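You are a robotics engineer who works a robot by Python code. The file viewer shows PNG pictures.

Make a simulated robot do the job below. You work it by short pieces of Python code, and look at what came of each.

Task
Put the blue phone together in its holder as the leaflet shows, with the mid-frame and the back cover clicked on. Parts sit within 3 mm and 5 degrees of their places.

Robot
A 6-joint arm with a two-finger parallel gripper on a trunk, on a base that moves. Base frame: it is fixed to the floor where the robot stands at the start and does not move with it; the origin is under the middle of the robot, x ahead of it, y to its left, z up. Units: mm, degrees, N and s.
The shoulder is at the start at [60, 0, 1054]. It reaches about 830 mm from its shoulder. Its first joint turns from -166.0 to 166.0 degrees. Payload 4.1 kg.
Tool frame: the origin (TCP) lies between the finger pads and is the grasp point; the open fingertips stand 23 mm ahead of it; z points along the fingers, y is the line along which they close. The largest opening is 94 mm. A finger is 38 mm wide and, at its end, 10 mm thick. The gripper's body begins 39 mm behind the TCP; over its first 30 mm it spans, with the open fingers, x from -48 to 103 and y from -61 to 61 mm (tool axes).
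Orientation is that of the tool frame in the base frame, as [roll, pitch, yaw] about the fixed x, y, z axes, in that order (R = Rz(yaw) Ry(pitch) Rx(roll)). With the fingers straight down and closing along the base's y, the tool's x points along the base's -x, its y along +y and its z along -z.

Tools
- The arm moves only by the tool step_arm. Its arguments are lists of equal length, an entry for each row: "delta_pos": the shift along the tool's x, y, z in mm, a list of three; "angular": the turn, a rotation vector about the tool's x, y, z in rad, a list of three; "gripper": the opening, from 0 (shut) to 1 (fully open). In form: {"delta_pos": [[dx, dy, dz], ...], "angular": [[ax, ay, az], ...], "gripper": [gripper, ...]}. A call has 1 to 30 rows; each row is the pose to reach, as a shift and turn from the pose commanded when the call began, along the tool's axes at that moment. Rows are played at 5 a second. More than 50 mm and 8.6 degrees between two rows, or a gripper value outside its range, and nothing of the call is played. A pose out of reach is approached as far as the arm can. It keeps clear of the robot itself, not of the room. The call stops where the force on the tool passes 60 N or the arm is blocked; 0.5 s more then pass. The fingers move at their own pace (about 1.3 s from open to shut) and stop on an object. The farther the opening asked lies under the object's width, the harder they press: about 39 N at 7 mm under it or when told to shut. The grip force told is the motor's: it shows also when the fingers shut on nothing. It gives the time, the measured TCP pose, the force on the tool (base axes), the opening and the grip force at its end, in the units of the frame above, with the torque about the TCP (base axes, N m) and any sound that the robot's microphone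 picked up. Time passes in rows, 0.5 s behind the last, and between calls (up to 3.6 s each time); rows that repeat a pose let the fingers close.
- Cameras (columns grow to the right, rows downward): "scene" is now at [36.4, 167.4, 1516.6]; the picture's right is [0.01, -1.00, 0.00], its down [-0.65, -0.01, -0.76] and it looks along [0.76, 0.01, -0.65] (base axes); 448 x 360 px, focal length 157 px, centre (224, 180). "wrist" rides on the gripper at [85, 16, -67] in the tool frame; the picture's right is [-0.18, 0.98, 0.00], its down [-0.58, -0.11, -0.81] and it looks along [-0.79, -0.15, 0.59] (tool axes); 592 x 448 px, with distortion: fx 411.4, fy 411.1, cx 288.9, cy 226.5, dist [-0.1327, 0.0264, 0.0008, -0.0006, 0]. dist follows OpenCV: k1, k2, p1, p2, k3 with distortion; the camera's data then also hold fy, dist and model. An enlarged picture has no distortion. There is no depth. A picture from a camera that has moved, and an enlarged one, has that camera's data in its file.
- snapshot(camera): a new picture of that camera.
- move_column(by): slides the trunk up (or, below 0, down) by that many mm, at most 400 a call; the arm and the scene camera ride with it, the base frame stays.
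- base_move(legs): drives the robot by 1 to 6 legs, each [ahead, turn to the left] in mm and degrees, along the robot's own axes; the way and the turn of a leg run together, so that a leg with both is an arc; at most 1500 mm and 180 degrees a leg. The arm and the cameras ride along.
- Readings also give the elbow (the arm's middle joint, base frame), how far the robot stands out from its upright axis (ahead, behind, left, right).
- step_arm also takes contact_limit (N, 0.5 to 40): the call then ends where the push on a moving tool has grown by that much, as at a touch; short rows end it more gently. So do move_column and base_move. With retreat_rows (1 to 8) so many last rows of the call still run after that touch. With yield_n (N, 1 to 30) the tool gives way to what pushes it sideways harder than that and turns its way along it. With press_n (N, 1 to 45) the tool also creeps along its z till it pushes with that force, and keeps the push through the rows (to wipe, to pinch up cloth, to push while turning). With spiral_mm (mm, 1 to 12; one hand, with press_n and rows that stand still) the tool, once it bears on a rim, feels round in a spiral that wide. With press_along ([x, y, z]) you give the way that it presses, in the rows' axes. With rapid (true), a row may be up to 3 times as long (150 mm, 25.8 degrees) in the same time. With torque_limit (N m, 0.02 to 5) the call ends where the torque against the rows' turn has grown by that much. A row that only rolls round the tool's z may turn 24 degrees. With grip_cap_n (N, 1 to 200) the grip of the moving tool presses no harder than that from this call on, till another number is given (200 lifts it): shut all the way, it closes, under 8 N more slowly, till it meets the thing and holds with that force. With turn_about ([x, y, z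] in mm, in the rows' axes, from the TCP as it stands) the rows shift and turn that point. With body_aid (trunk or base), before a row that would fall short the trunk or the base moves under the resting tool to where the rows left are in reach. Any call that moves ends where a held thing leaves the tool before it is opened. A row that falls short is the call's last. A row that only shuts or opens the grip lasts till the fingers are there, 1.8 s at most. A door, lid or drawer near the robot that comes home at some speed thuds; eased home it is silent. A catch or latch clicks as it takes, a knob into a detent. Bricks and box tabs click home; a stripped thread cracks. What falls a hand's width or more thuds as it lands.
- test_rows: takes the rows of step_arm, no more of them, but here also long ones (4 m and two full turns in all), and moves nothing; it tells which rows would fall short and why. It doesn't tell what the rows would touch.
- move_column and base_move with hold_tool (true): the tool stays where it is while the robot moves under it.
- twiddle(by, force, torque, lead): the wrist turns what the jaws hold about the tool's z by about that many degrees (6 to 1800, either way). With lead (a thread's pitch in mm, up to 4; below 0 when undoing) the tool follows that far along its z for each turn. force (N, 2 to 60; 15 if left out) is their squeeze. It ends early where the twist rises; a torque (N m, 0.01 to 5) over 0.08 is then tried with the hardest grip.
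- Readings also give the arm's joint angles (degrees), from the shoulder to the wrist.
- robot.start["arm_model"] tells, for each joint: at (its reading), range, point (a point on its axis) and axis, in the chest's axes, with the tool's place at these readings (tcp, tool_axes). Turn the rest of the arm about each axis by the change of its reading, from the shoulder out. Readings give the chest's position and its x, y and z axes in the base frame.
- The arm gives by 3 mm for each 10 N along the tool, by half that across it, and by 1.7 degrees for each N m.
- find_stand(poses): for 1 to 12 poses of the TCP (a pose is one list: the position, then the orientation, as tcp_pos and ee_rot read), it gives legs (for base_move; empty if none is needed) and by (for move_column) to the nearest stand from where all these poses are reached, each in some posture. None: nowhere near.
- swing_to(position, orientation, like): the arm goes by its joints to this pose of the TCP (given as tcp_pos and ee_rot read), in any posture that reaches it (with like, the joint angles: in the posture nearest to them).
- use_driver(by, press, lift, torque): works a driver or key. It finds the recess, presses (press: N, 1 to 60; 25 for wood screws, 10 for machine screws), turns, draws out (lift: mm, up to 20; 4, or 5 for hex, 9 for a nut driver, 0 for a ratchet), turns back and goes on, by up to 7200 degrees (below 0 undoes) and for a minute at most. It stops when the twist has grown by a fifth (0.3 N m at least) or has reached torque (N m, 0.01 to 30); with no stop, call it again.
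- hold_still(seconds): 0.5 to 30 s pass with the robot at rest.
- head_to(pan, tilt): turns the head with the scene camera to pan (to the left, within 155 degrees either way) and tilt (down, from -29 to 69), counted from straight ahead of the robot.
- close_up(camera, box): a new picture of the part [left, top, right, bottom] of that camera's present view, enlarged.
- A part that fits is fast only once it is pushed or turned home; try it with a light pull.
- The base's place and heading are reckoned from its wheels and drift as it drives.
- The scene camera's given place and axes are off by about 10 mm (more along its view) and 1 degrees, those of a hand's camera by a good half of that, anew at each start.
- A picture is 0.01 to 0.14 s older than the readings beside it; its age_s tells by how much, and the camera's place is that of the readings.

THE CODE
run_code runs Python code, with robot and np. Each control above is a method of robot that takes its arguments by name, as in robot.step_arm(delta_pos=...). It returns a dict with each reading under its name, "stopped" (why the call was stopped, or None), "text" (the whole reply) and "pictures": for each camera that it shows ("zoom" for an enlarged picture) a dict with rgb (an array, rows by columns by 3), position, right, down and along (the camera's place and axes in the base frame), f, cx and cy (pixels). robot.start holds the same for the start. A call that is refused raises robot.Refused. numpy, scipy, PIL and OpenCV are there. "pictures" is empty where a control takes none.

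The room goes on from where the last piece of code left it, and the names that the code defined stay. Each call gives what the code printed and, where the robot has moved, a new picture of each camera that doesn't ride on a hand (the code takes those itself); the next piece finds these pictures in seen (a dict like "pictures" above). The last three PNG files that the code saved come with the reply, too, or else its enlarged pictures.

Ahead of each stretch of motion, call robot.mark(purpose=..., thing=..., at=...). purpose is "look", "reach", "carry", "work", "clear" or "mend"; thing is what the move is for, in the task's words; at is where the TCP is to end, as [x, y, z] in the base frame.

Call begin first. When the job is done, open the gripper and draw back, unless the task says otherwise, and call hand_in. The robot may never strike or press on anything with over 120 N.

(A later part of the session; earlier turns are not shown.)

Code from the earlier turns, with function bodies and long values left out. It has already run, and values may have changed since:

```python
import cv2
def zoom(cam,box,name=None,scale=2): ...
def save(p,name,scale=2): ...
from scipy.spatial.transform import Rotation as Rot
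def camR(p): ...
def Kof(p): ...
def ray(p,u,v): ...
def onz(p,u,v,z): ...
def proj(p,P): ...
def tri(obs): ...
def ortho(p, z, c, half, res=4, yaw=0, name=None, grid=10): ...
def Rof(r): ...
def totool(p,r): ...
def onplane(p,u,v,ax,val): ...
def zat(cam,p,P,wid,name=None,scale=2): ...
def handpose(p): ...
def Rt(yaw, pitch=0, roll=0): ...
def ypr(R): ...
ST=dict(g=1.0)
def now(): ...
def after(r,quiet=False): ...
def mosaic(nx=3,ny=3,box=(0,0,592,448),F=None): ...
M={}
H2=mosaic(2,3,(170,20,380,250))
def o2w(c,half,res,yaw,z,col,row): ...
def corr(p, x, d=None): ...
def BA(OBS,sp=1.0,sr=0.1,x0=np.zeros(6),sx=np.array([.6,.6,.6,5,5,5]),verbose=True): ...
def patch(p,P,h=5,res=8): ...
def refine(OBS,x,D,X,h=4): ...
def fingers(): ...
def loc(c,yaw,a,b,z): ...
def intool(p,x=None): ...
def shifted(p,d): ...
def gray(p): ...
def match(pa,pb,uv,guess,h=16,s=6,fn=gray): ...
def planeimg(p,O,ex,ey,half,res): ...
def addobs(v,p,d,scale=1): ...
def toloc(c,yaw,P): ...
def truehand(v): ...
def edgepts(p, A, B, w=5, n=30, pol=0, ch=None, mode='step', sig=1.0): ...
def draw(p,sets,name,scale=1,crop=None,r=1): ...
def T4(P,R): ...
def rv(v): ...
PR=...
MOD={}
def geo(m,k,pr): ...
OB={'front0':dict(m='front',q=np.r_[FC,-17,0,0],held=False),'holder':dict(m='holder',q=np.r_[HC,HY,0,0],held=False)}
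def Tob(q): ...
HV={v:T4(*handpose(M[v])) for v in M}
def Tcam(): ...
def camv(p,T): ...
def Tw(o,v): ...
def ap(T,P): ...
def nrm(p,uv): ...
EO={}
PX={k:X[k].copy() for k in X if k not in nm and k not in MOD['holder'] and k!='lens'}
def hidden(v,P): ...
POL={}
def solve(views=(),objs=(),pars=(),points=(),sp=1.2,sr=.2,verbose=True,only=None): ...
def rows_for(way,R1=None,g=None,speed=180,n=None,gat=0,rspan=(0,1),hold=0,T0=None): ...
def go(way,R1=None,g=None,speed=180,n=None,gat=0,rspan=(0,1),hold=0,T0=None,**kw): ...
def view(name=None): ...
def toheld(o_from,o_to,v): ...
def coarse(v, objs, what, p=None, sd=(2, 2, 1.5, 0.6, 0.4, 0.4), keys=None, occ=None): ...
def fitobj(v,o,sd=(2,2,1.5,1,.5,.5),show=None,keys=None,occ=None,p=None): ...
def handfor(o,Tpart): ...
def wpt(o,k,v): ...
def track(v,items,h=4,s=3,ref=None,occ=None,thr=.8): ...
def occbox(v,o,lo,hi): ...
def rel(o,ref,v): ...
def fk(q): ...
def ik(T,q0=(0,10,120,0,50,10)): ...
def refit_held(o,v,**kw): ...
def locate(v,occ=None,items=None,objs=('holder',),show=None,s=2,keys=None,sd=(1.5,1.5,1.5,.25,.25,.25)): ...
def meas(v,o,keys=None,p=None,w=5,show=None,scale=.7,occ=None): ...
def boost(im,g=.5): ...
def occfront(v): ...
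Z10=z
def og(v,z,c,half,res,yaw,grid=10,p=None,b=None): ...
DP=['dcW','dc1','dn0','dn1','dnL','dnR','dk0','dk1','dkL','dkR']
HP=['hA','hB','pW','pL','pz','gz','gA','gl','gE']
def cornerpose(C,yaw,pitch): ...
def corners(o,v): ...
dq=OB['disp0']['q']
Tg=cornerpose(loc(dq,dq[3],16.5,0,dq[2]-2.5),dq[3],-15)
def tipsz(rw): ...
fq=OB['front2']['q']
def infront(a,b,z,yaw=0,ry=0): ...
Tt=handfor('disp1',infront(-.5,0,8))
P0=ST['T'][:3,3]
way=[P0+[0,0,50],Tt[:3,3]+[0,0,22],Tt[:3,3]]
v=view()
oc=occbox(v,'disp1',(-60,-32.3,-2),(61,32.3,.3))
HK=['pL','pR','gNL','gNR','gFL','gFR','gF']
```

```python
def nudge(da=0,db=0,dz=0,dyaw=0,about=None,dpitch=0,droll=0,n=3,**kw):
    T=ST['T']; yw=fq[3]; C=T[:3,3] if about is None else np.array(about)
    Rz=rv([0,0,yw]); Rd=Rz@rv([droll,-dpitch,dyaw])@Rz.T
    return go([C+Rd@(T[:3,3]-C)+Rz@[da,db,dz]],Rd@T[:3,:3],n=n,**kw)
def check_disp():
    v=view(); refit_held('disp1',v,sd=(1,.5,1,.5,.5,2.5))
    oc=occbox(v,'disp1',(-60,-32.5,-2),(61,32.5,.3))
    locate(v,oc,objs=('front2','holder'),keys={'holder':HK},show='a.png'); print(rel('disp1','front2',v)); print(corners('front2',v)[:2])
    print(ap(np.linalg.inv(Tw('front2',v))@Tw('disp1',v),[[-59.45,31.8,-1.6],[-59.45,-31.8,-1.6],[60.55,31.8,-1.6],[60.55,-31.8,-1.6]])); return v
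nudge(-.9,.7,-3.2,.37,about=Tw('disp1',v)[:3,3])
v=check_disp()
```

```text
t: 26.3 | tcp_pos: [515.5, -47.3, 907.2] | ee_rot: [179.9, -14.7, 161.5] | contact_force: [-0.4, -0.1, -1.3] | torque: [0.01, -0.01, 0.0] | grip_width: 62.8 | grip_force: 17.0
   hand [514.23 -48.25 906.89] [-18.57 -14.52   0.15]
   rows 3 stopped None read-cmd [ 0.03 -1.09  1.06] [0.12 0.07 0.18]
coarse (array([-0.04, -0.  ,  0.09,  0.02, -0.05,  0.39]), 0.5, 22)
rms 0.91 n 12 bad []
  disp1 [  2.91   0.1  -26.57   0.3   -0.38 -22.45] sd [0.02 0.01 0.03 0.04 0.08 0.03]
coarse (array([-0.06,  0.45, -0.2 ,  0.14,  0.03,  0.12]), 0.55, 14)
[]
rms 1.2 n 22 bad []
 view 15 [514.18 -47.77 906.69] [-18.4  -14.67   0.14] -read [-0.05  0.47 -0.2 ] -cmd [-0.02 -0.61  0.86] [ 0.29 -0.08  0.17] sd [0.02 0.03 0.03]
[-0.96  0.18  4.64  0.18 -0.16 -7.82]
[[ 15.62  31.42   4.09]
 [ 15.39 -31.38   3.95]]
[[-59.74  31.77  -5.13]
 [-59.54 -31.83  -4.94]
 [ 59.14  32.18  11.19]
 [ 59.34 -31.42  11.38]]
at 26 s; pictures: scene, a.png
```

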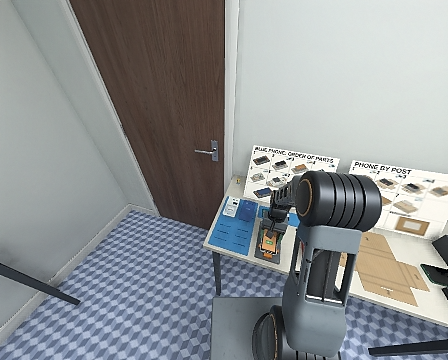

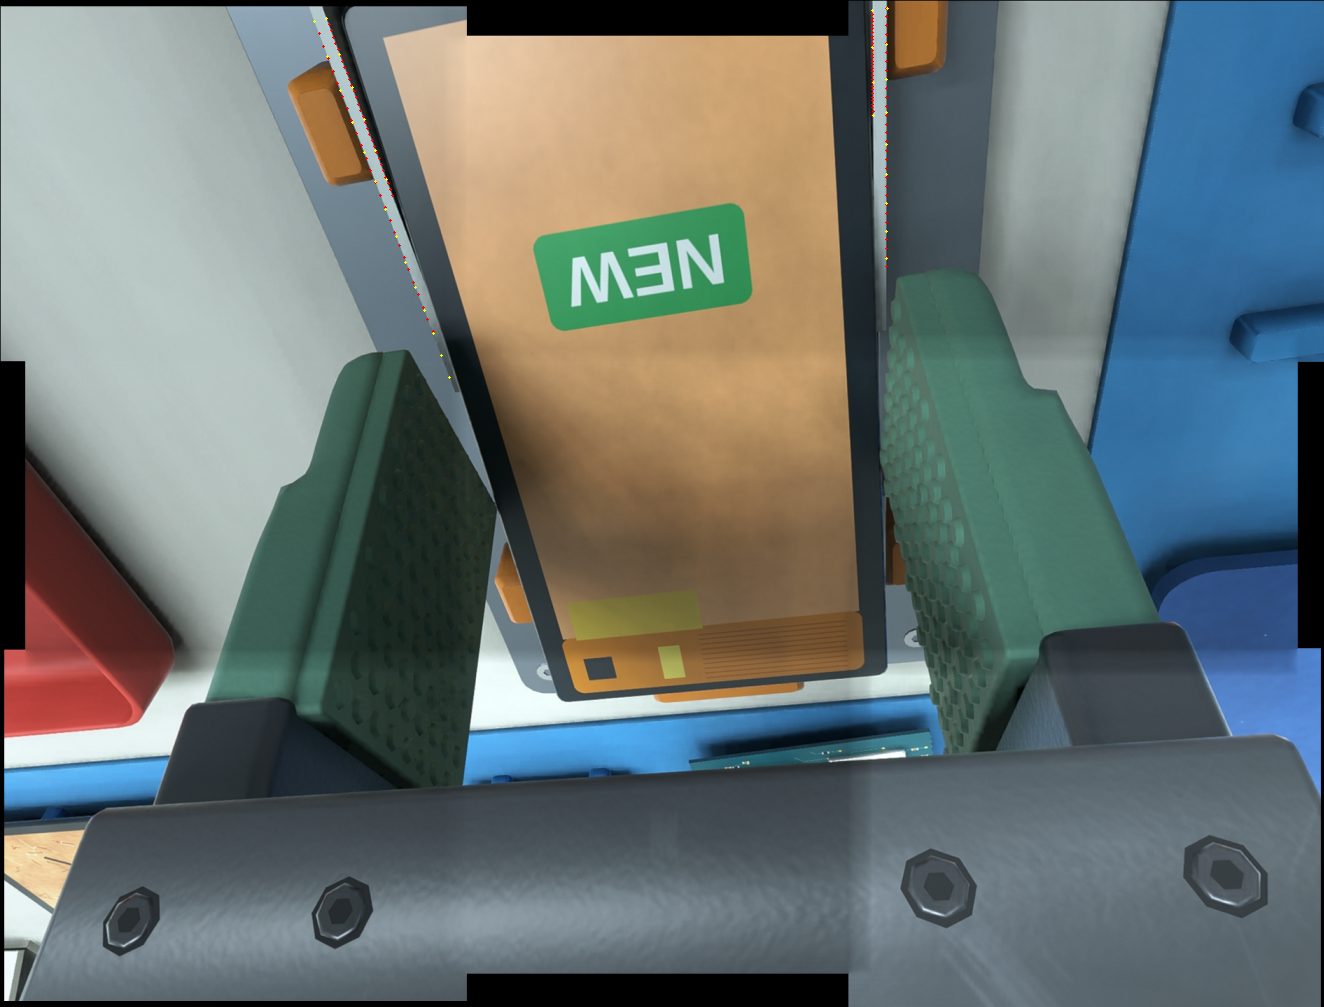

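```python
nudge(.3,-.2,-5.5,-.1,about=Tw('disp1',v)[:3,3],n=4)
v=check_disp()
```

```text
t: 27.5 | tcp_pos: [515.7, -47.3, 901.5] | ee_rot: [179.9, -14.6, 161.5] | contact_force: [0.7, 0.2, 0.2] | torque: [0.01, 0.04, -0.01] | grip_width: 62.8 | grip_force: 17.6
   hand [515.42 -47.5  901.42] [-18.46 -14.58   0.17]
   rows 4 stopped None read-cmd [ 1.   -0.03  1.09] [0.33 0.01 0.19]
coarse (array([-0.19, -0.01,  1.04,  0.05,  0.15,  4.58]), 0.47, 22)
rms 0.92 n 12 bad []
  disp1 [  2.57   0.1  -25.45   0.32  -0.24 -17.98] sd [0.02 0.01 0.03 0.03 0.08 0.03]
coarse (array([-0.44, -0.28, -0.43, -0.05,  0.03,  0.05]), 0.56, 26)
[('sFR', 0.92, [-0.1, -0.4])]
rms 1.71 n 27 bad [(16, 'holder', 'sFR', [5.0, -0.8]), (16, 'front2', 'Lof', [-4.0, -3.9]), (16, 'holder', 'gNR', [3.7, 3.5])]
 view 16 [515.   -47.74 901.01] [-18.48 -14.65   0.16] -read [-0.42 -0.24 -0.41] -cmd [ 0.58 -0.27  0.68] [ 0.32 -0.06  0.19] sd [0.03 0.02 0.02]
[-0.23  0.48  0.13  0.09  0.   -3.37]
[[ 16.45  31.7   -1.57]
 [ 16.13 -31.1   -1.73]]
[[-59.53  32.19  -4.96]
 [-59.43 -31.41  -4.96]
 [ 60.27  32.37   2.09]
 [ 60.36 -31.23   2.09]]
at 28 s; pictures: scene, a.png
```

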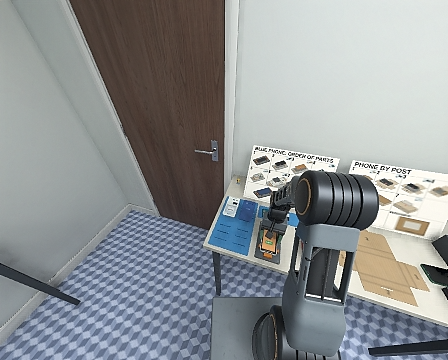

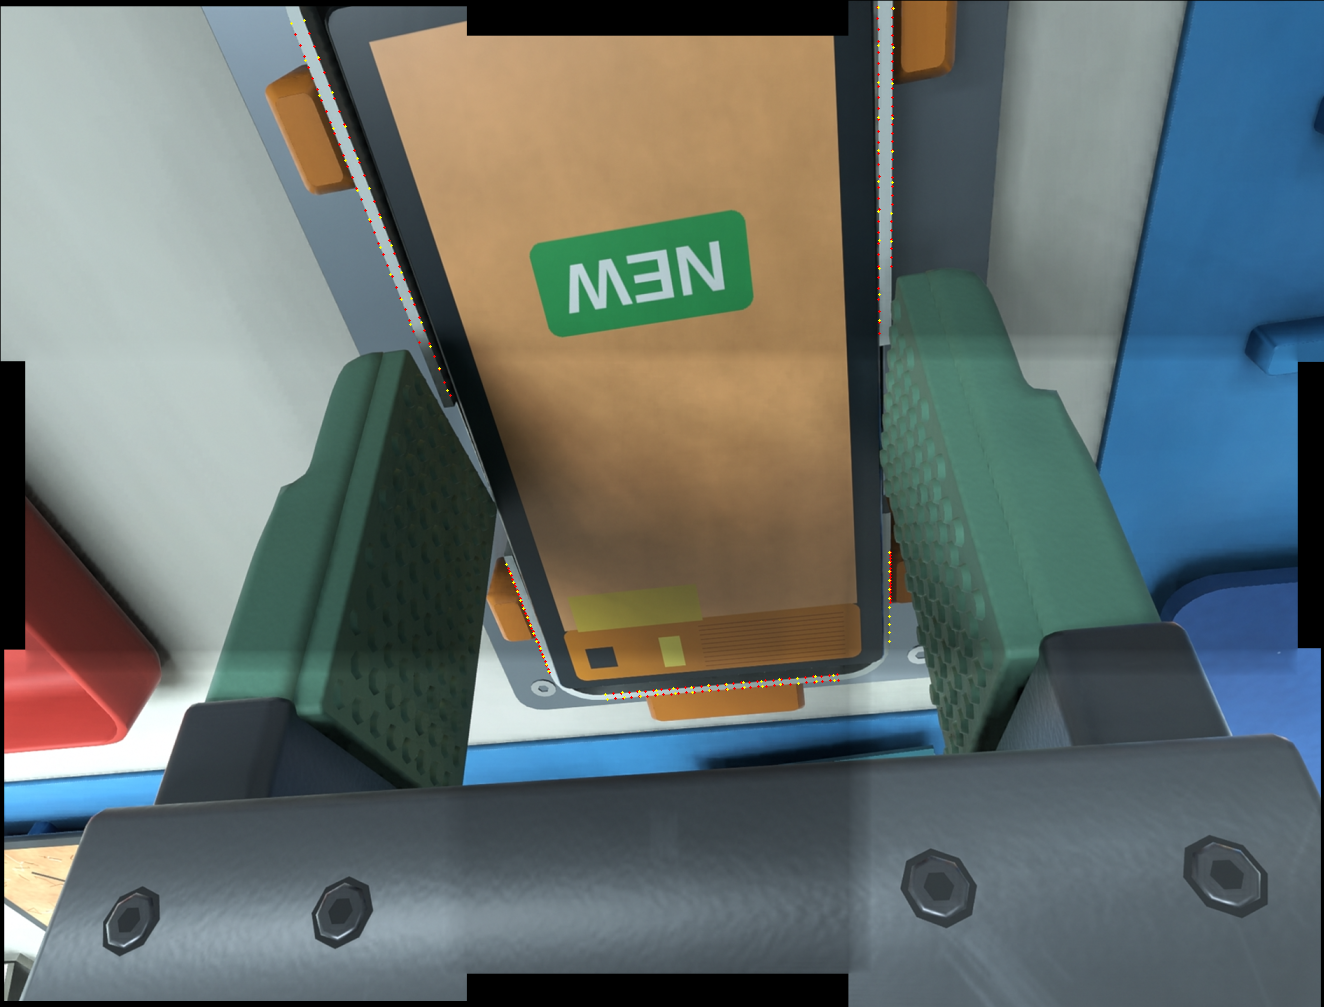

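```python
nudge(-.6,-.8,-3.0,-.05,about=Tw('disp1',v)[:3,3],n=4)
v=check_disp()
```

```text
t: 28.5 | tcp_pos: [514.5, -48.7, 898.5] | ee_rot: [179.9, -14.7, 161.5] | contact_force: [-0.7, -0.7, 0.0] | torque: [0.03, -0.01, 0.02] | grip_width: 62.8 | grip_force: 17.1
   hand [514.81 -48.54 897.14] [-18.39 -14.63   0.23]
   rows 4 stopped None read-cmd [ 1.21 -0.48 -0.19] [ 0.45 -0.04  0.26]
coarse (array([-0.1 , -0.  ,  0.66, -0.  ,  0.05,  2.88]), 0.48, 22)
rms 0.84 n 12 bad []
  disp1 [  2.4    0.1  -24.73   0.3   -0.2  -15.11] sd [0.02 0.01 0.03 0.03 0.07 0.03]
coarse (array([-0.58,  0.04,  0.22, -0.05, -0.15,  0.08]), 0.55, 31)
[('sFR', 0.83, [0.1, -0.4])]
rms 1.76 n 29 bad [(17, 'holder', 'sFR', [5.6, -3.4]), (17, 'holder', 'pL', [-4.0, -2.6]), (17, 'holder', 'gFR', [-4.5, -4.2]), (17, 'holder', 'gF', [-3.0, -4.2])]
 view 17 [514.27 -48.41 897.3 ] [-18.57 -14.68  -0.15] -read [-0.53  0.12  0.16] -cmd [ 0.68 -0.36 -0.03] [ 0.27 -0.09 -0.12] sd [0.02 0.02 0.02]
[-0.7  -0.52 -2.84  0.04 -0.28 -0.47]
[[ 15.97  30.69  -5.45]
 [ 15.63 -32.11  -5.28]]
[[-60.16  31.23  -5.09]
 [-60.11 -32.37  -4.78]
 [ 59.84  31.32  -4.1 ]
 [ 59.88 -32.28  -3.8 ]]
at 29 s; pictures: scene, a.png
```

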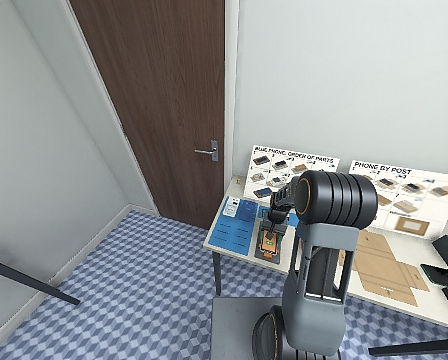

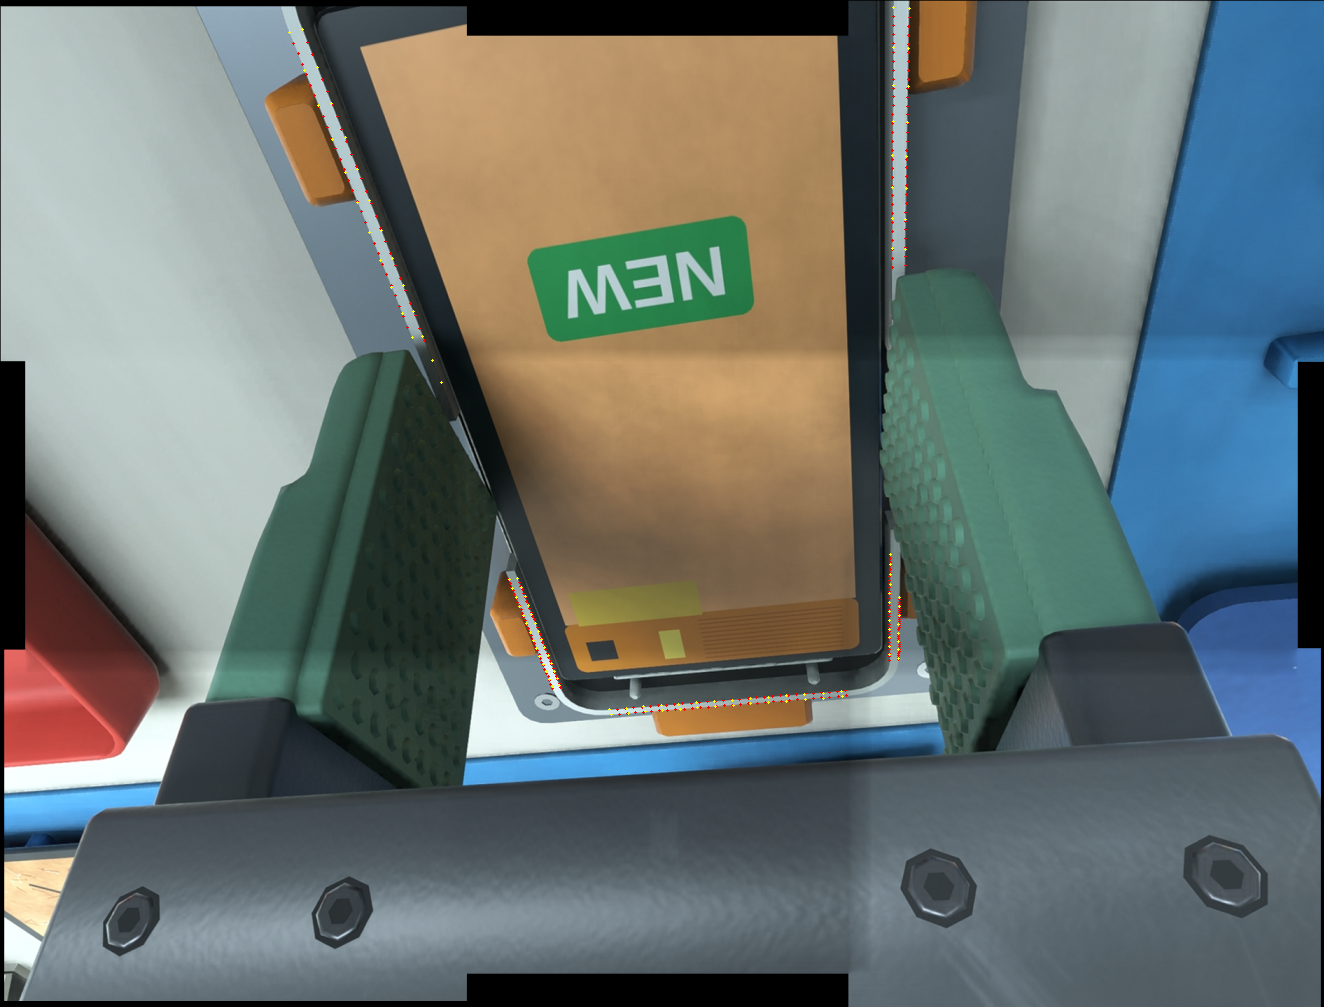

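```python
robot.mark(purpose='clear',thing='new display',at=(ST['T'][:3,3]+[0,0,9]).tolist())
def release(gmm,up=9):
    T=ST['T']; u=T[:3,:3].T@[0,0,1.]; g=gmm/94.4
    dp=[[0,0,0],(u*up*.25).tolist(),(u*up*.75).tolist(),(u*up).tolist()]
    r=robot.step_arm(delta_pos=dp,angular=[[0,0,0]]*4,gripper=[g]*4); ST['g']=g; ST['cmd']=ST['cmd']@T4(dp[-1],np.eye(3)); after(r); ST['T']=T4(ST['P'],ST['R'])
go([ST['T'][:3,3]],None,g=76/94.4,n=1)
v=view(); locate(v,objs=('holder',),keys={'holder':HK},occ=occfront(v))
def toworld(o_from,o_to,v,tilt=3):
    T=Tw(o_from,v); OB[o_to]=dict(m=OB[o_from]['m'],held=False,tilt=tilt,q=np.r_[T[:3,3],Rot.from_matrix(T[:3,:3]).as_euler('ZXY',degrees=True)])
toworld('front2','front3',v,.03); fitobj(v,'front3',sd=(.5,.5,.2,.3,.05,.05)); toworld('disp1','disp2',v); fitobj(v,'disp2',sd=(1,1,1,.4,.4,.6),show='a.png')
solve([v],['front3','disp2'])
print(rel('front3','holder',v),rel('disp2','front3',v))
```

```text
t: 29.3 | tcp_pos: [514.4, -49.2, 898.4] | ee_rot: [179.9, -14.7, 161.5] | contact_force: [1.2, -0.2, 0.4] | mean force: [-0.01, 0.22, 0.22] | torque: [0.02, -0.02, -0.01] | grip_width: 75.9 | grip_force: 0.1
   hand [514.84 -49.03 897.07] [-18.39 -14.61   0.23]
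   rows 1 stopped None read-cmd [ 1.25 -0.98 -0.27] [ 0.46 -0.02  0.26]
coarse (array([-0.67, -0.25,  0.05,  0.02, -0.04, -0.07]), 0.54, 9)
[('sFR', 0.96, [0.1, -0.6]), ('sFL', 0.94, [0.4, -0.0])]
rms 2.0 n 9 bad [(18, 'holder', 'sFR', [6.1, -1.3]), (18, 'holder', 'gF', [-3.7, -3.4])]
 view 18 [514.25 -49.21 897.14] [-18.4  -14.64   0.16] -read [-0.6  -0.18  0.07] -cmd [ 0.65 -1.16 -0.19] [ 0.44 -0.05  0.19] sd [0.02 0.04 0.03]
coarse (array([-0.14, -0.51, -0.08,  0.3 , -0.  , -0.01]), 0.55, 28)
rms 0.52 n 10 bad []
  front3 [511.13 -47.33 875.54 -17.92   0.    -0.03] sd [0.06 0.02 0.02 0.01 0.03 0.03]
coarse (array([-0.08,  0.1 , -0.23,  0.2 , -0.09,  0.35]), 0.49, 22)
rms 0.82 n 12 bad []
  disp2 [510.5  -47.7  872.39 -17.89  -0.01  -0.08] sd [0.01 0.01 0.03 0.02 0.07 0.03]
rms 1.24 n 31 bad [(18, 'holder', 'sFR', [6.1, -1.1]), (18, 'holder', 'gF', [-4.0, -3.6])]
 view 18 [514.25 -49.21 897.15] [-18.4  -14.65   0.16] -read [-0.6  -0.18  0.08] -cmd [ 0.65 -1.16 -0.19] [ 0.44 -0.06  0.19] sd [0.02 0.03 0.03]
  front3 [511.12 -47.33 875.55 -17.93   0.    -0.02] sd [0.06 0.03 0.04 0.02 0.03 0.03]
  disp2 [510.49 -47.69 872.39 -17.89  -0.01  -0.07] sd [0.02 0.02 0.04 0.03 0.08 0.04]
[ 0.24 -0.37 15.74  0.02  0.   -0.02] [-0.48 -0.54 -3.16  0.04 -0.01 -0.04]
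at 29 s; pictures: scene, a.png
```

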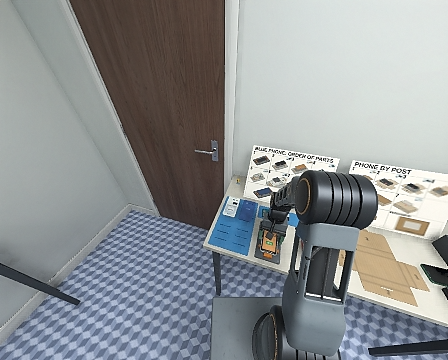

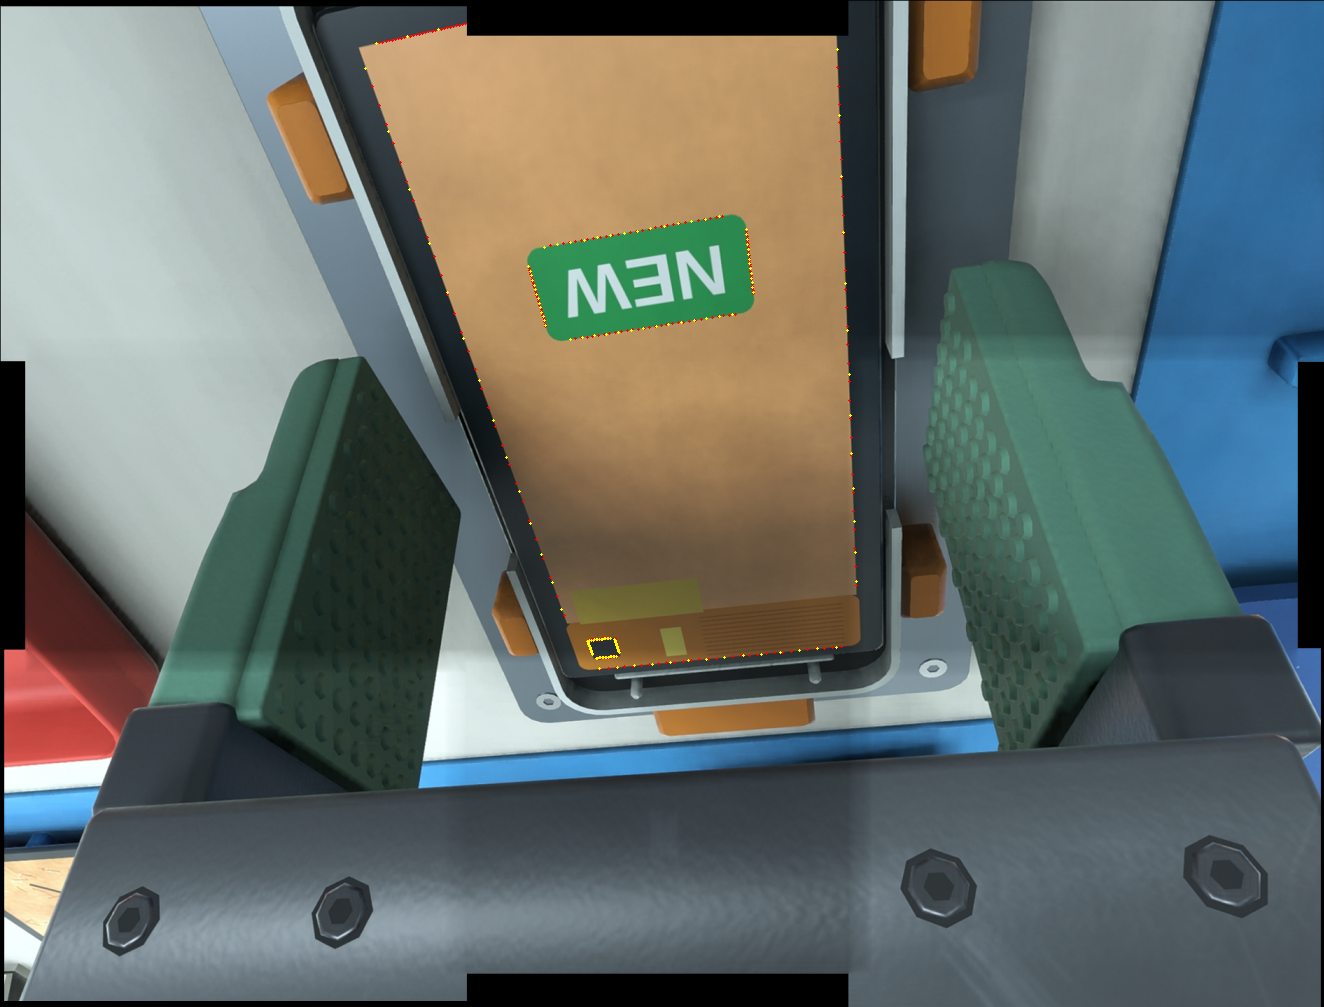

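```python
def ring(v,k,p=None):
    P=wpt('holder',k,v); c=camv(p or M[v],HV[v]); I=patch(c,P,5,16)
    yy,xx=(np.mgrid[:128,:128]-63.5)/16; rr=np.hypot(xx,yy); T=cv2.GaussianBlur(((rr<3)&(rr>1.3)).astype(np.float32),(0,0),2)
    m=cv2.matchTemplate(I,T,cv2.TM_CCOEFF_NORMED); i,j=np.unravel_index(m.argmax(),m.shape)
    d=np.array([1-i/16,1-j/16,0])
    if m.max()>.7: EO[v,'holder',k]=nrm(c,proj(c,P+d))
    else: EO.pop((v,'holder',k),None)
    return v,k,round(float(m.max()),2),d[:2].tolist()
for (vv,o,k) in list(EO):
    if o=='holder' and k[0]=='s': print(ring(vv,k,H2 if vv==2 else None),end=' ')
print()
for k in [k for k in EO if k[0] in(16,17) and k[1]=='front2']: del EO[k]
Z18=zoom('wrist',[255,280,385,340]); 
solve([1,2,3,4,5,7,8,9,10,11,12,18],['front0','front2','holder','disp0','front3','disp2'],DP+HP,list(PX))
hq=OB['holder']['q']; fq=OB['front3']['q']; print(rel('front3','holder',18),rel('disp2','front3',18))
BC=loc((657,-72),-11.5,3.2,-2.6,860.3)
save(np.hstack([og(vv,860.3,BC,(34,36),8,-11.9,5,b=.7) for vv in (1,7)]),'a.png',1.2)
save(np.hstack([og(vv,863.6,BC,(34,36),8,-11.9,5,b=.7) for vv in (1,7)]),'b.png',1.2)
save(Z18,'c.png',2)
```

```text
(1, 'sFR', 0.97, [0.1875, -0.1875]) (2, 'sFR', 0.89, [0.0625, -0.1875]) (2, 'sNL', 0.95, [0.1875, 0.0]) (3, 'sNL', 0.89, [0.125, 0.0625]) (2, 'sNR', 0.88, [0.0625, -0.0625]) (2, 'sFL', 0.92, [0.375, -0.0625]) (7, 'sFL', 0.91, [0.25, -0.0625]) (8, 'sFL', 0.91, [0.25, -0.0625]) (9, 'sFL', 0.91, [0.1875, -0.125]) (10, 'sFL', 0.89, [0.1875, -0.125]) (16, 'sFR', 0.85, [0.125, -0.375]) (17, 'sFR', 0.7, [0.4375, -0.5625]) (18, 'sFR', 0.62, [0.25, -0.375]) (18, 'sFL', 0.9, [0.3125, -0.0625]) 
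rms 0.79 n 293 bad [(14, 'front2', 'Lof', [0.9, -6.6]), (17, 'holder', 'gFR', [-3.8, -3.6])]
 view 1 [ 365.89 -197.06 1163.  ] [-0.13 -0.13  0.  ] -read [-0.94  0.21  0.51] -cmd [-0.94  0.21  0.51] [ 0.12 -0.12 -0.  ] sd [0.53 0.56 0.48]
 view 2 [411.22  -1.99 997.03] [-11.74  -0.06   0.05] -read [-0.38  0.69  0.09] -cmd [-0.78  3.01 -2.97] [ 0.26 -0.06  0.05] sd [0.09 0.11 0.1 ]
 view 3 [487.73 150.3  946.95] [-16.4   -0.12  -0.2 ] -read [ 0.03  1.21 -0.15] -cmd [-5.52  3.14 -0.93] [ 0.39 -0.23 -0.11] sd [0.11 0.1  0.12]
 view 4 [553.57 164.   913.7 ] [-17.45   0.18  -0.15] -read [ 0.92 -0.82 -0.27] -cmd [-3.27  2.11 -2.33] [-0.02 -0.02 -0.25] sd [0.11 0.07 0.1 ]
 view 5 [549.43 165.27 883.24] [-16.93   0.13   0.37] -read [-0.23  1.24  0.16] -cmd [-2.73  0.75  0.03] [0.05 0.17 0.22] sd [0.11 0.07 0.1 ]
 view 7 [499.37 -43.99 901.37] [-17.87  -0.07  -0.34] -read [-0.19 -0.18 -0.52] -cmd [-3.64  0.67 -0.63] [ 0.13  0.19 -0.06] sd [0.05 0.04 0.03]
 view 8 [503.45 -44.22 898.16] [-17.85  -0.14  -0.34] -read [-0.41 -1.41 -0.07] -cmd [-2.95  0.82 -0.33] [ 0.05  0.19 -0.11] sd [0.05 0.04 0.03]
 view 9 [503.34 -44.1  892.93] [-17.88  -0.15  -0.34] -read [0.1  0.02 0.95] -cmd [0.1  0.02 0.95] [ 0.03 -0.07  0.02] sd [0.06 0.08 0.07]
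 view 10 [503.26 -43.97 890.3 ] [-17.34  -0.05  -0.32] -read [ 0.62 -0.72 -0.31] -cmd [0.37 0.57 0.71] [ 0.4  -0.05  0.03] sd [0.04 0.02 0.03]
 view 11 [534.1   75.15 892.25] [-16.36 -15.41   0.08] -read [-0.74  1.83 -0.26] -cmd [-0.73 -2.28  0.12] [ 0.02 -0.44  0.08] sd [0.09 0.06 0.09]
 view 12 [534.59  79.56 885.77] [-15.81 -14.94   0.22] -read [ 0.4  -0.17  0.23] -cmd [-0.54 -0.95  0.02] [ 0.2  -0.39  0.28] sd [0.09 0.06 0.09]
 view 18 [514.23 -49.2  897.2 ] [-18.43 -14.66   0.14] -read [-0.62 -0.17  0.14] -cmd [ 0.63 -1.15 -0.13] [ 0.41 -0.07  0.17] sd [0.02 0.04 0.03]
  front0 [558.19 163.11 865.45 -17.05  -0.     0.  ] sd [0.11 0.07 0.1  0.04 0.02 0.02]
  front2 [511.32 -46.82 875.57 -18.21   0.04   0.04] sd [0.05 0.02 0.03 0.02 0.08 0.02]
  holder [511.17 -46.99 859.73 -17.97  -0.01   0.01] sd [0.11 0.04 0.12 0.01 0.02 0.02]
  disp0 [530.43  79.39 861.24 -16.02   0.01  -0.02] sd [0.09 0.05 0.08 0.04 0.02 0.02]
  front3 [511.09 -47.32 875.61 -17.95   0.    -0.02] sd [0.06 0.03 0.04 0.02 0.03 0.03]
  disp2 [510.47 -47.69 872.45 -17.93  -0.02  -0.05] sd [0.02 0.03 0.05 0.03 0.08 0.04]
  {'dcW': 27.31, 'dc1': 58.43, 'dn0': -28.28, 'dn1': -14.31, 'dnL': 14.82, 'dnR': -14.92, 'dk0': 49.68, 'dk1': 55.11, 'dkL': -19.05, 'dkR': -24.49, 'hA': 83.18, 'hB': 44.09, 'pW': 52.0, 'pL': 92.06, 'pz': 0.68, 'gz': 12.99, 'gA': 46.03, 'gl': 5.57, 'gE': 82.14}
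[ 0.02 -0.34 15.89  0.02  0.01 -0.03] [-0.47 -0.54 -3.16  0.02 -0.03 -0.03]
at 29 s; pictures: a.png, b.png, c.png
```

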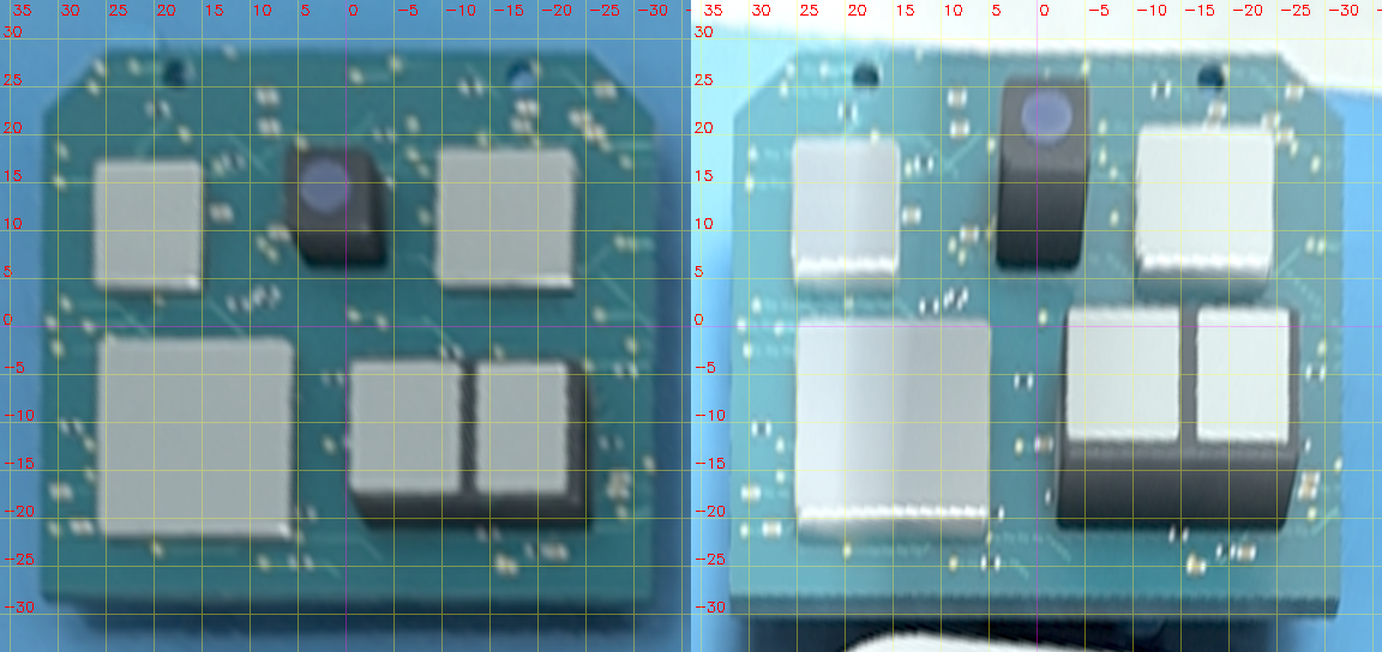

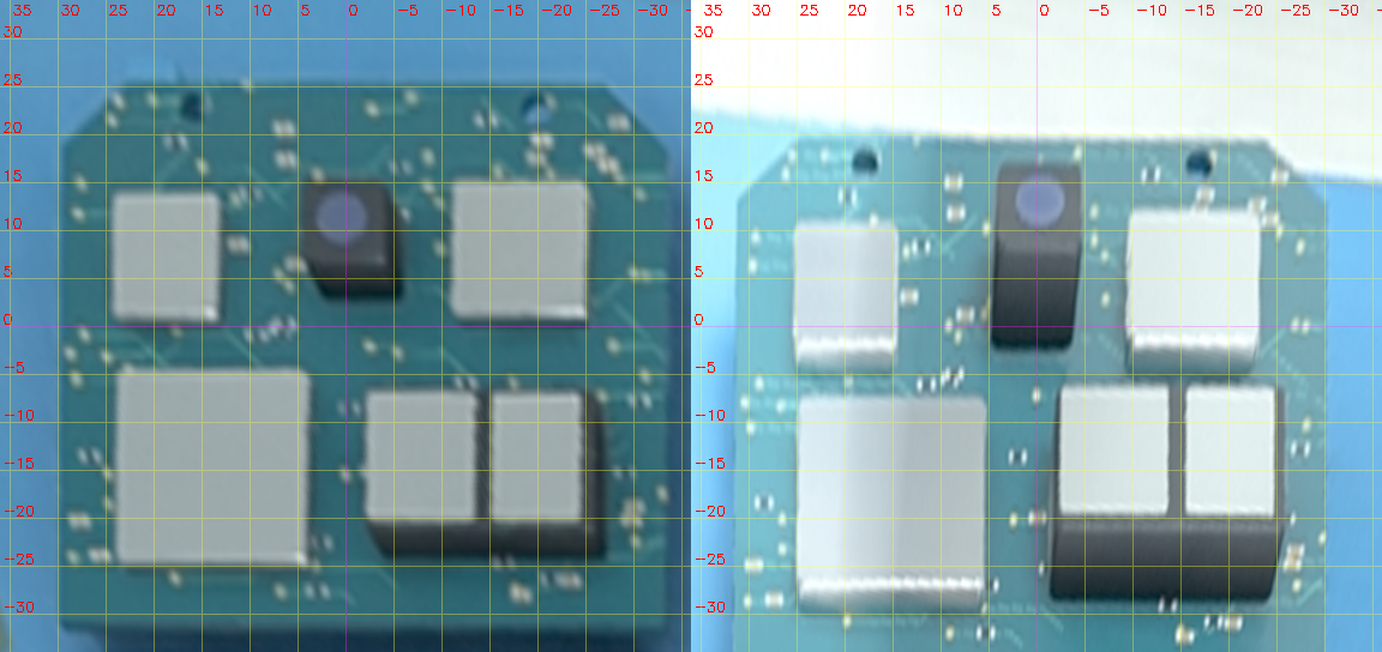

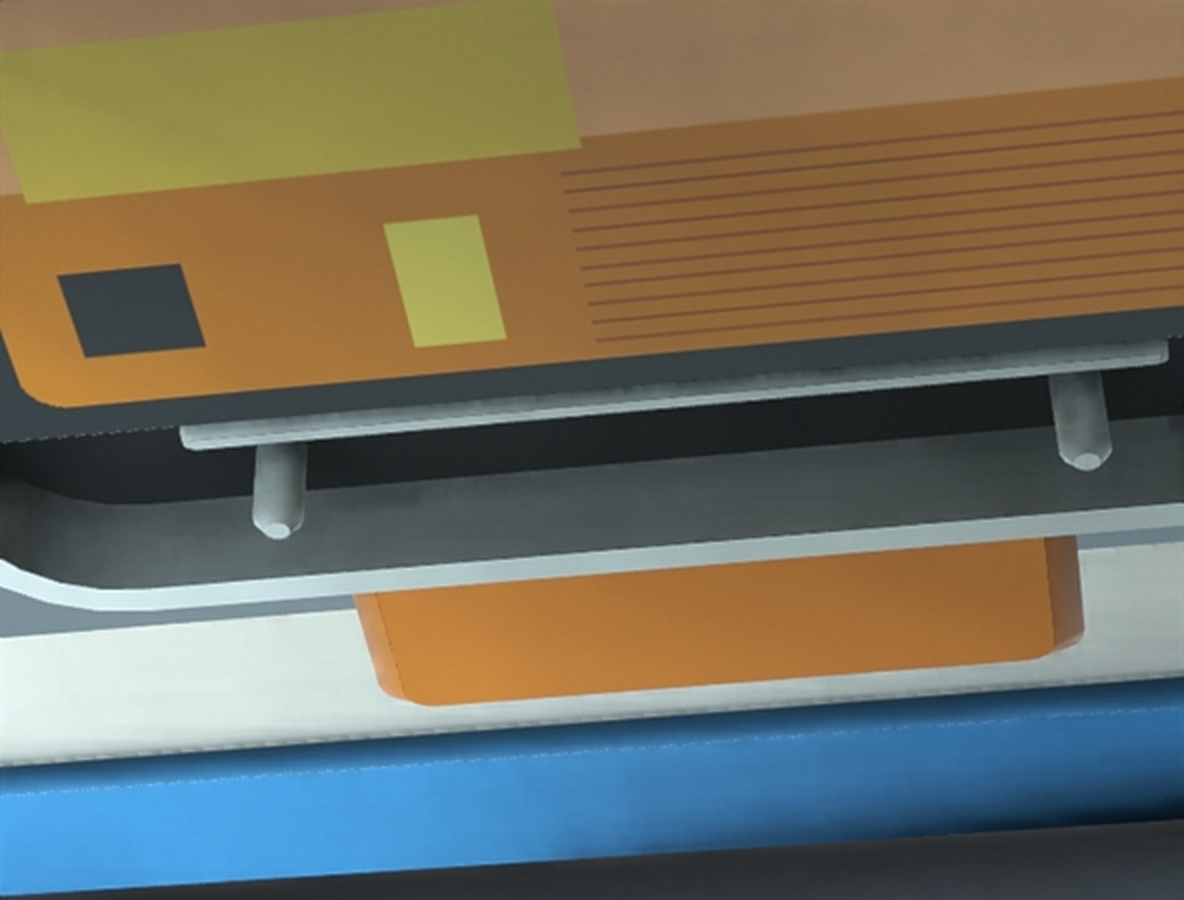

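```python
for k in [(14,'front2','Lof'),(17,'holder','gFR'),(17,'holder','sFR')]: EO.pop(k,None)
EO[18,'front3','fpR']=nrm(Z18,(278/2,531/2)); EO[18,'front3','fpL']=nrm(Z18,(1087/2,462/2))
EO[10,'front2','fpR']=nrm(Z10,(211/2,596/2)); EO[10,'front2','fpL']=nrm(Z10,(1030/2,538/2))
for vv in(3,4):
    for k in('fpL','fpR'): EO.pop((vv,'front0',k),None)
solve(pars=['fpa','fpb','fpz'])
PR.update(bW=31.8,bN=-28.2,bF=28.7,bT=1.,bh=26.1,bhb=18.,bs=3.55,bs0=-20.4,bs1=-6.8,bsa=-2.3,bsb=-13.7,bsc=-15.4,bsd=-24.6,bch=54.)
MOD['board']=dict(L='(-27,bW,0),(21,bW,0)',R='(-27,-bW,0),(21,-bW,0)',N='(bN,-30,0),(bN,30,0)',F='(bF,-24,0),(bF,24,0)',
 CL='(23,bch-23,0),(28,bch-28,0)',CR='(23,23-bch,0),(28,28-bch,0)',
 s0='(bs0,-13,bs),(bs0,-3,bs)',s1='(bs1,-13,bs),(bs1,-3,bs)',t0='(bs0,-24,bs),(bs0,-16,bs)',t1='(bs1,-24,bs),(bs1,-16,bs)',
 sa='(-19.5,bsa,bs),(-7.7,bsa,bs)',sb='(-19.5,bsb,bs),(-7.7,bsb,bs)',sc='(-19.5,bsc,bs),(-7.7,bsc,bs)',sd='(-19.5,bsd,bs),(-7.7,bsd,bs)',hL='(bh,bhb,0),',hR='(bh,-bhb,0),')
for k,d_ in dict(N=(1,0,0),s0=(1,0,0),s1=(-1,0,0),t0=(1,0,0),t1=(-1,0,0),sa=(0,-1,0),sb=(0,1,0),sc=(0,-1,0),sd=(0,1,0)).items(): POL['board',k]=d_
OB['board0']=dict(m='board',held=False,q=np.r_[BC,-12.0,0,0])
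BP=['bW','bF','bs','bs0','bs1','bsa','bsb','bsc','bsd','bch']
for vv in(1,2,3,7,8,9,10): print(vv,meas(vv,'board0',w=2.5))
solve(objs=['board0'],pars=BP)
bq=OB['board0']['q']; ST['T']=HV[18].copy()
Tg=cornerpose(loc(bq,bq[3],-14.8,0,bq[2]-2.6),bq[3],-10.5); Th=Tg.copy(); Th[2,3]+=9
P0=ST['T'][:3,3]; way=[P0+[0,0,36],Th[:3,3]+[0,0,36],Th[:3,3]]
rw=rows_for(way,Th[:3,:3],76/94.4,130,rspan=(.2,.85)); print(robot.test_rows(**rw)['text']); print(toloc(hq,hq[3],tipsz(rw)).reshape(-1,6))
```

```text
rms 0.59 n 4 bad []
  {'fpa': 63.98, 'fpb': 17.98, 'fpz': -0.03}
1 ['L', 'R', 'N', 'F', 'CL', 's0', 's1', 't0', 't1', 'sa', 'sb', 'sc', 'sd']
2 ['L', 'R', 'F', 'CL', 'CR', 's0', 's1', 't0', 't1', 'sa', 'sb', 'sc', 'sd']
3 ['L', 'F']
7 ['L', 'R', 'N', 'F', 'CL', 'CR', 's0', 's1', 't0', 't1', 'sa', 'sb', 'sc', 'sd']
8 ['L', 'R', 'N', 'F', 'CL', 'CR', 's0', 's1', 't0', 't1', 'sa', 'sb', 'sc', 'sd']
9 ['L', 'R', 'N', 's0', 's1', 't0', 't1', 'sa', 'sb', 'sc', 'sd']
10 ['L', 'R', 'N', 's0', 's1', 't0', 't1', 'sa', 'sb', 'sc', 'sd']
rms 1.02 n 78 bad [(3, 'board0', 'F', [4.9, 0.9])]
  board0 [659.58 -75.27 860.24 -12.27   0.     0.  ] sd [0.11 0.04 0.05 0.05 0.02 0.02]
  {'bW': 31.84, 'bF': 28.84, 'bs': 3.76, 'bs0': -20.62, 'bs1': -7.28, 'bsa': -2.38, 'bsb': -13.6, 'bsc': -15.43, 'bsd': -24.61, 'bch': 53.86}
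every row is in reach
[[ 16.15  -1.2  874.82 -20.61  -0.91 884.44]
 [ 16.7   -1.12 887.49 -20.06  -0.83 897.11]
 [ 28.73   0.71 900.5   -8.08   0.75 909.95]
 [ 51.21   4.18 904.07  14.3    3.57 913.08]
 [ 76.08   8.07 904.3   39.06   6.6  912.73]
 [100.88  11.98 902.54  63.77   9.59 910.36]
 [123.03  15.47 897.49  85.88  12.3  904.78]
 [134.6   17.32 883.97  97.43  13.67 890.94]
 [135.17  17.42 871.31  97.99  13.71 878.24]
 [135.17  17.42 866.64  97.99  13.71 873.56]]
at 29 s; pictures: scene
```

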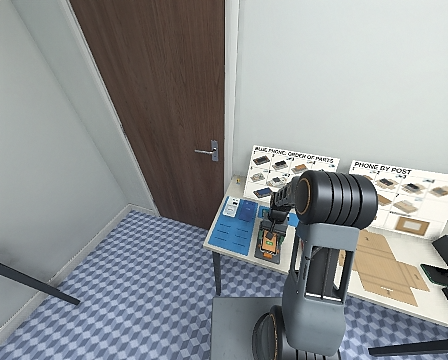

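```python
robot.mark(purpose='reach',thing='main board',at=Tg[:3,3].tolist())
go(way,Th[:3,:3],76/94.4,130,rspan=(.2,.85))
v=view(); locate(v,objs=('board0','holder'),keys={'holder':['pF','pF2','gF']},show='a.png',items=[(None,k) for k in PX],sd=(2,2,2,.3,.3,.3)); print(corners('board0',v))
```

```text
t: 31.8 | tcp_pos: [631.7, -66.8, 894.1] | ee_rot: [179.9, -10.7, 167.5] | contact_force: [-0.3, 0.8, -0.1] | torque: [0.01, 0.0, 0.0] | grip_width: 75.9 | grip_force: 0.1
   hand [630.12 -68.14 893.43] [-12.6  -10.78   0.22]
   rows 10 stopped None read-cmd [-0.08  0.51  0.49] [ 0.07 -0.33  0.39]
coarse (array([ 0.59,  0.18, -0.32,  0.13, -0.17, -0.09]), 0.48, 31)
[]
rms 2.66 n 17 bad [(19, 'board0', 'N', [7.1, 8.0]), (19, 'holder', 'gF', [-5.2, -5.0])]
 view 19 [630.71 -67.96 893.22] [-12.54 -10.7    0.11] -read [ 0.6   0.18 -0.2 ] -cmd [0.51 0.7  0.29] [ 0.13 -0.25  0.28] sd [0.02 0.05 0.08]
[[-15.18  38.94   6.93]
 [-15.55 -36.96   6.79]
 [-52.52  39.11  13.98]
 [-52.89 -36.79  13.84]]
at 32 s; pictures: scene, a.png
```

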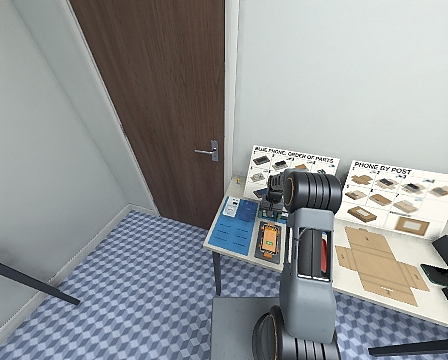

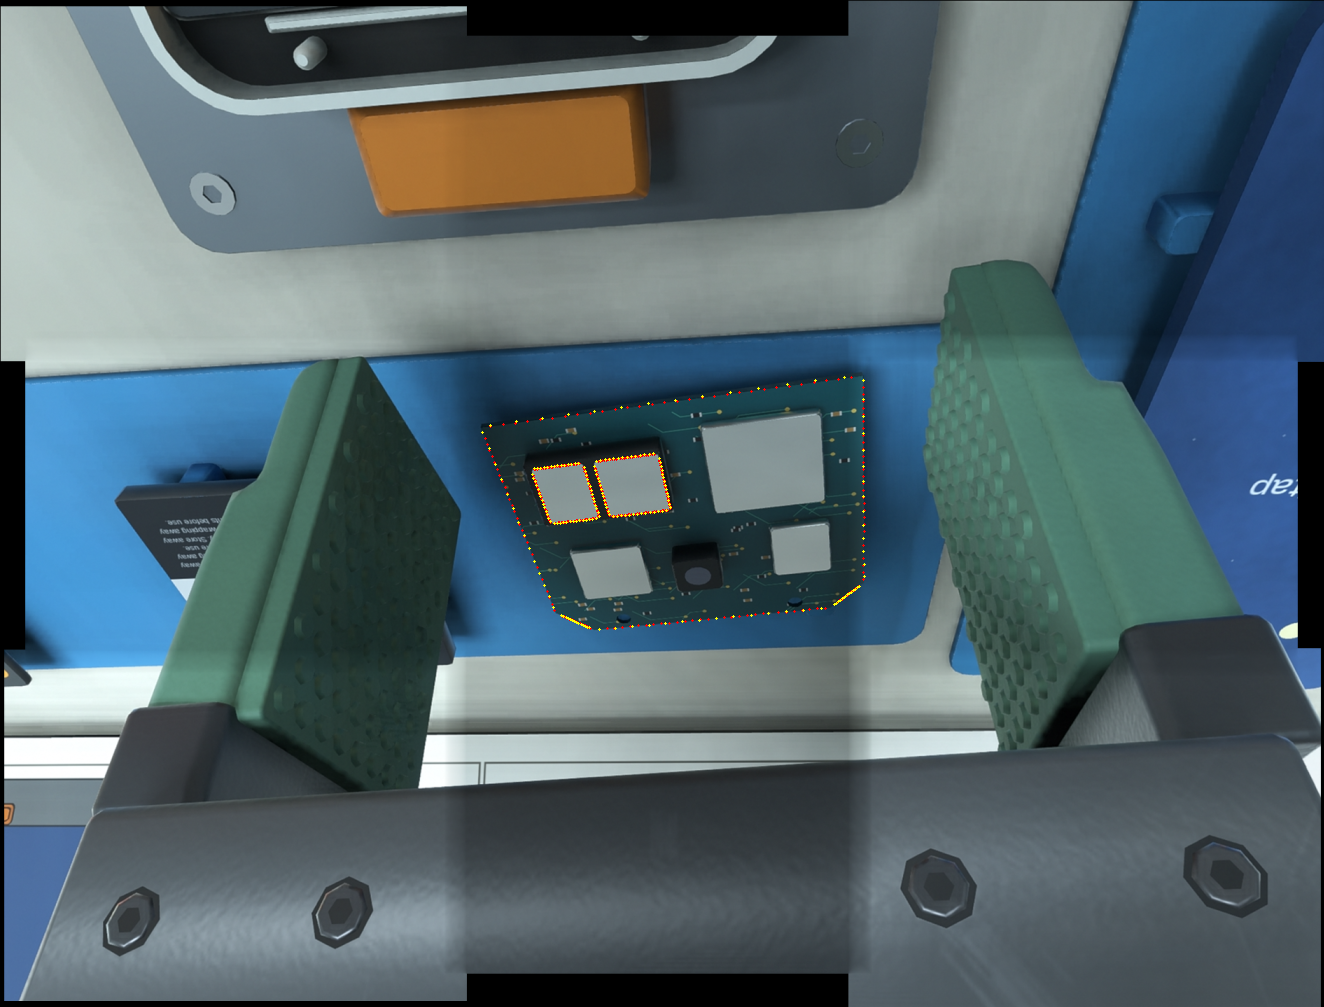

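```python
B19=mosaic(2,2,(205,160,395,290)); EO.pop((19,'holder','gF')); EO.pop((3,'board0','F'))
meas(19,'board0',p=B19,w=4); print(ring(19,'sFR')); meas(19,'front3',['Fo','Fi'],w=4)
solve([19],['board0'],BP)
bq=OB['board0']['q']
save(og(19,bq[2],bq,(32,35),16,bq[3],2,p=B19,b=.6),'a.png',1)
ST['T']=HV[19].copy()
Tg=cornerpose(loc(bq,bq[3],-14.8,0,bq[2]-2.7),bq[3],-10.5)
go([Tg[:3,3]],Tg[:3,:3],n=4)
v=view(); locate(v,objs=('board0','holder'),keys={'holder':['pF','pF2']},show='b.png',items=[]); print(corners('board0',v))
```

```text
(19, 'sFR', 0.81, [-0.0625, 0.0625])
rms 1.19 n 95 bad [(1, 'board0', 'N', [-3.8, -4.4]), (19, 'holder', 'pF2', [-5.2, -5.6])]
 view 19 [630.55 -67.83 893.28] [-12.5  -10.55   0.02] -read [ 0.44  0.32 -0.15] -cmd [0.35 0.83 0.34] [ 0.16 -0.1   0.2 ] sd [0.02 0.05 0.07]
  board0 [659.84 -75.35 860.13 -12.26  -0.    -0.  ] sd [0.05 0.02 0.03 0.04 0.02 0.02]
  {'bW': 31.88, 'bF': 28.83, 'bs': 3.84, 'bs0': -20.77, 'bs1': -7.58, 'bsa': -2.38, 'bsb': -13.55, 'bsc': -15.43, 'bsd': -24.56, 'bch': 53.93}
t: 32.8 | tcp_pos: [632.4, -69.7, 885.4] | ee_rot: [179.9, -10.7, 167.5] | contact_force: [-0.5, 0.9, 0.2] | torque: [-0.01, 0.03, -0.01] | grip_width: 75.9 | grip_force: 0.0
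   hand [631.28 -69.49 883.98] [-12.56 -10.67   0.17]
   rows 4 stopped None read-cmd [0.41 0.51 0.8 ] [-0.13 -0.27  0.37]
coarse (array([ 0.62, -0.65,  0.14,  0.01, -0.07,  0.01]), 0.5, 28)
[]
rms 0.98 n 16 bad []
 view 20 [631.95 -70.2  883.97] [-12.54 -10.55   0.13] -read [ 0.67 -0.71 -0.01] -cmd [ 1.08 -0.2   0.79] [-0.11 -0.15  0.33] sd [0.03 0.03 0.05]
[[-13.69  37.04  -2.17]
 [-14.08 -38.86  -2.34]
 [-51.04  37.22   4.79]
 [-51.43 -38.68   4.62]]
at 33 s; pictures: scene, a.png, b.png
```

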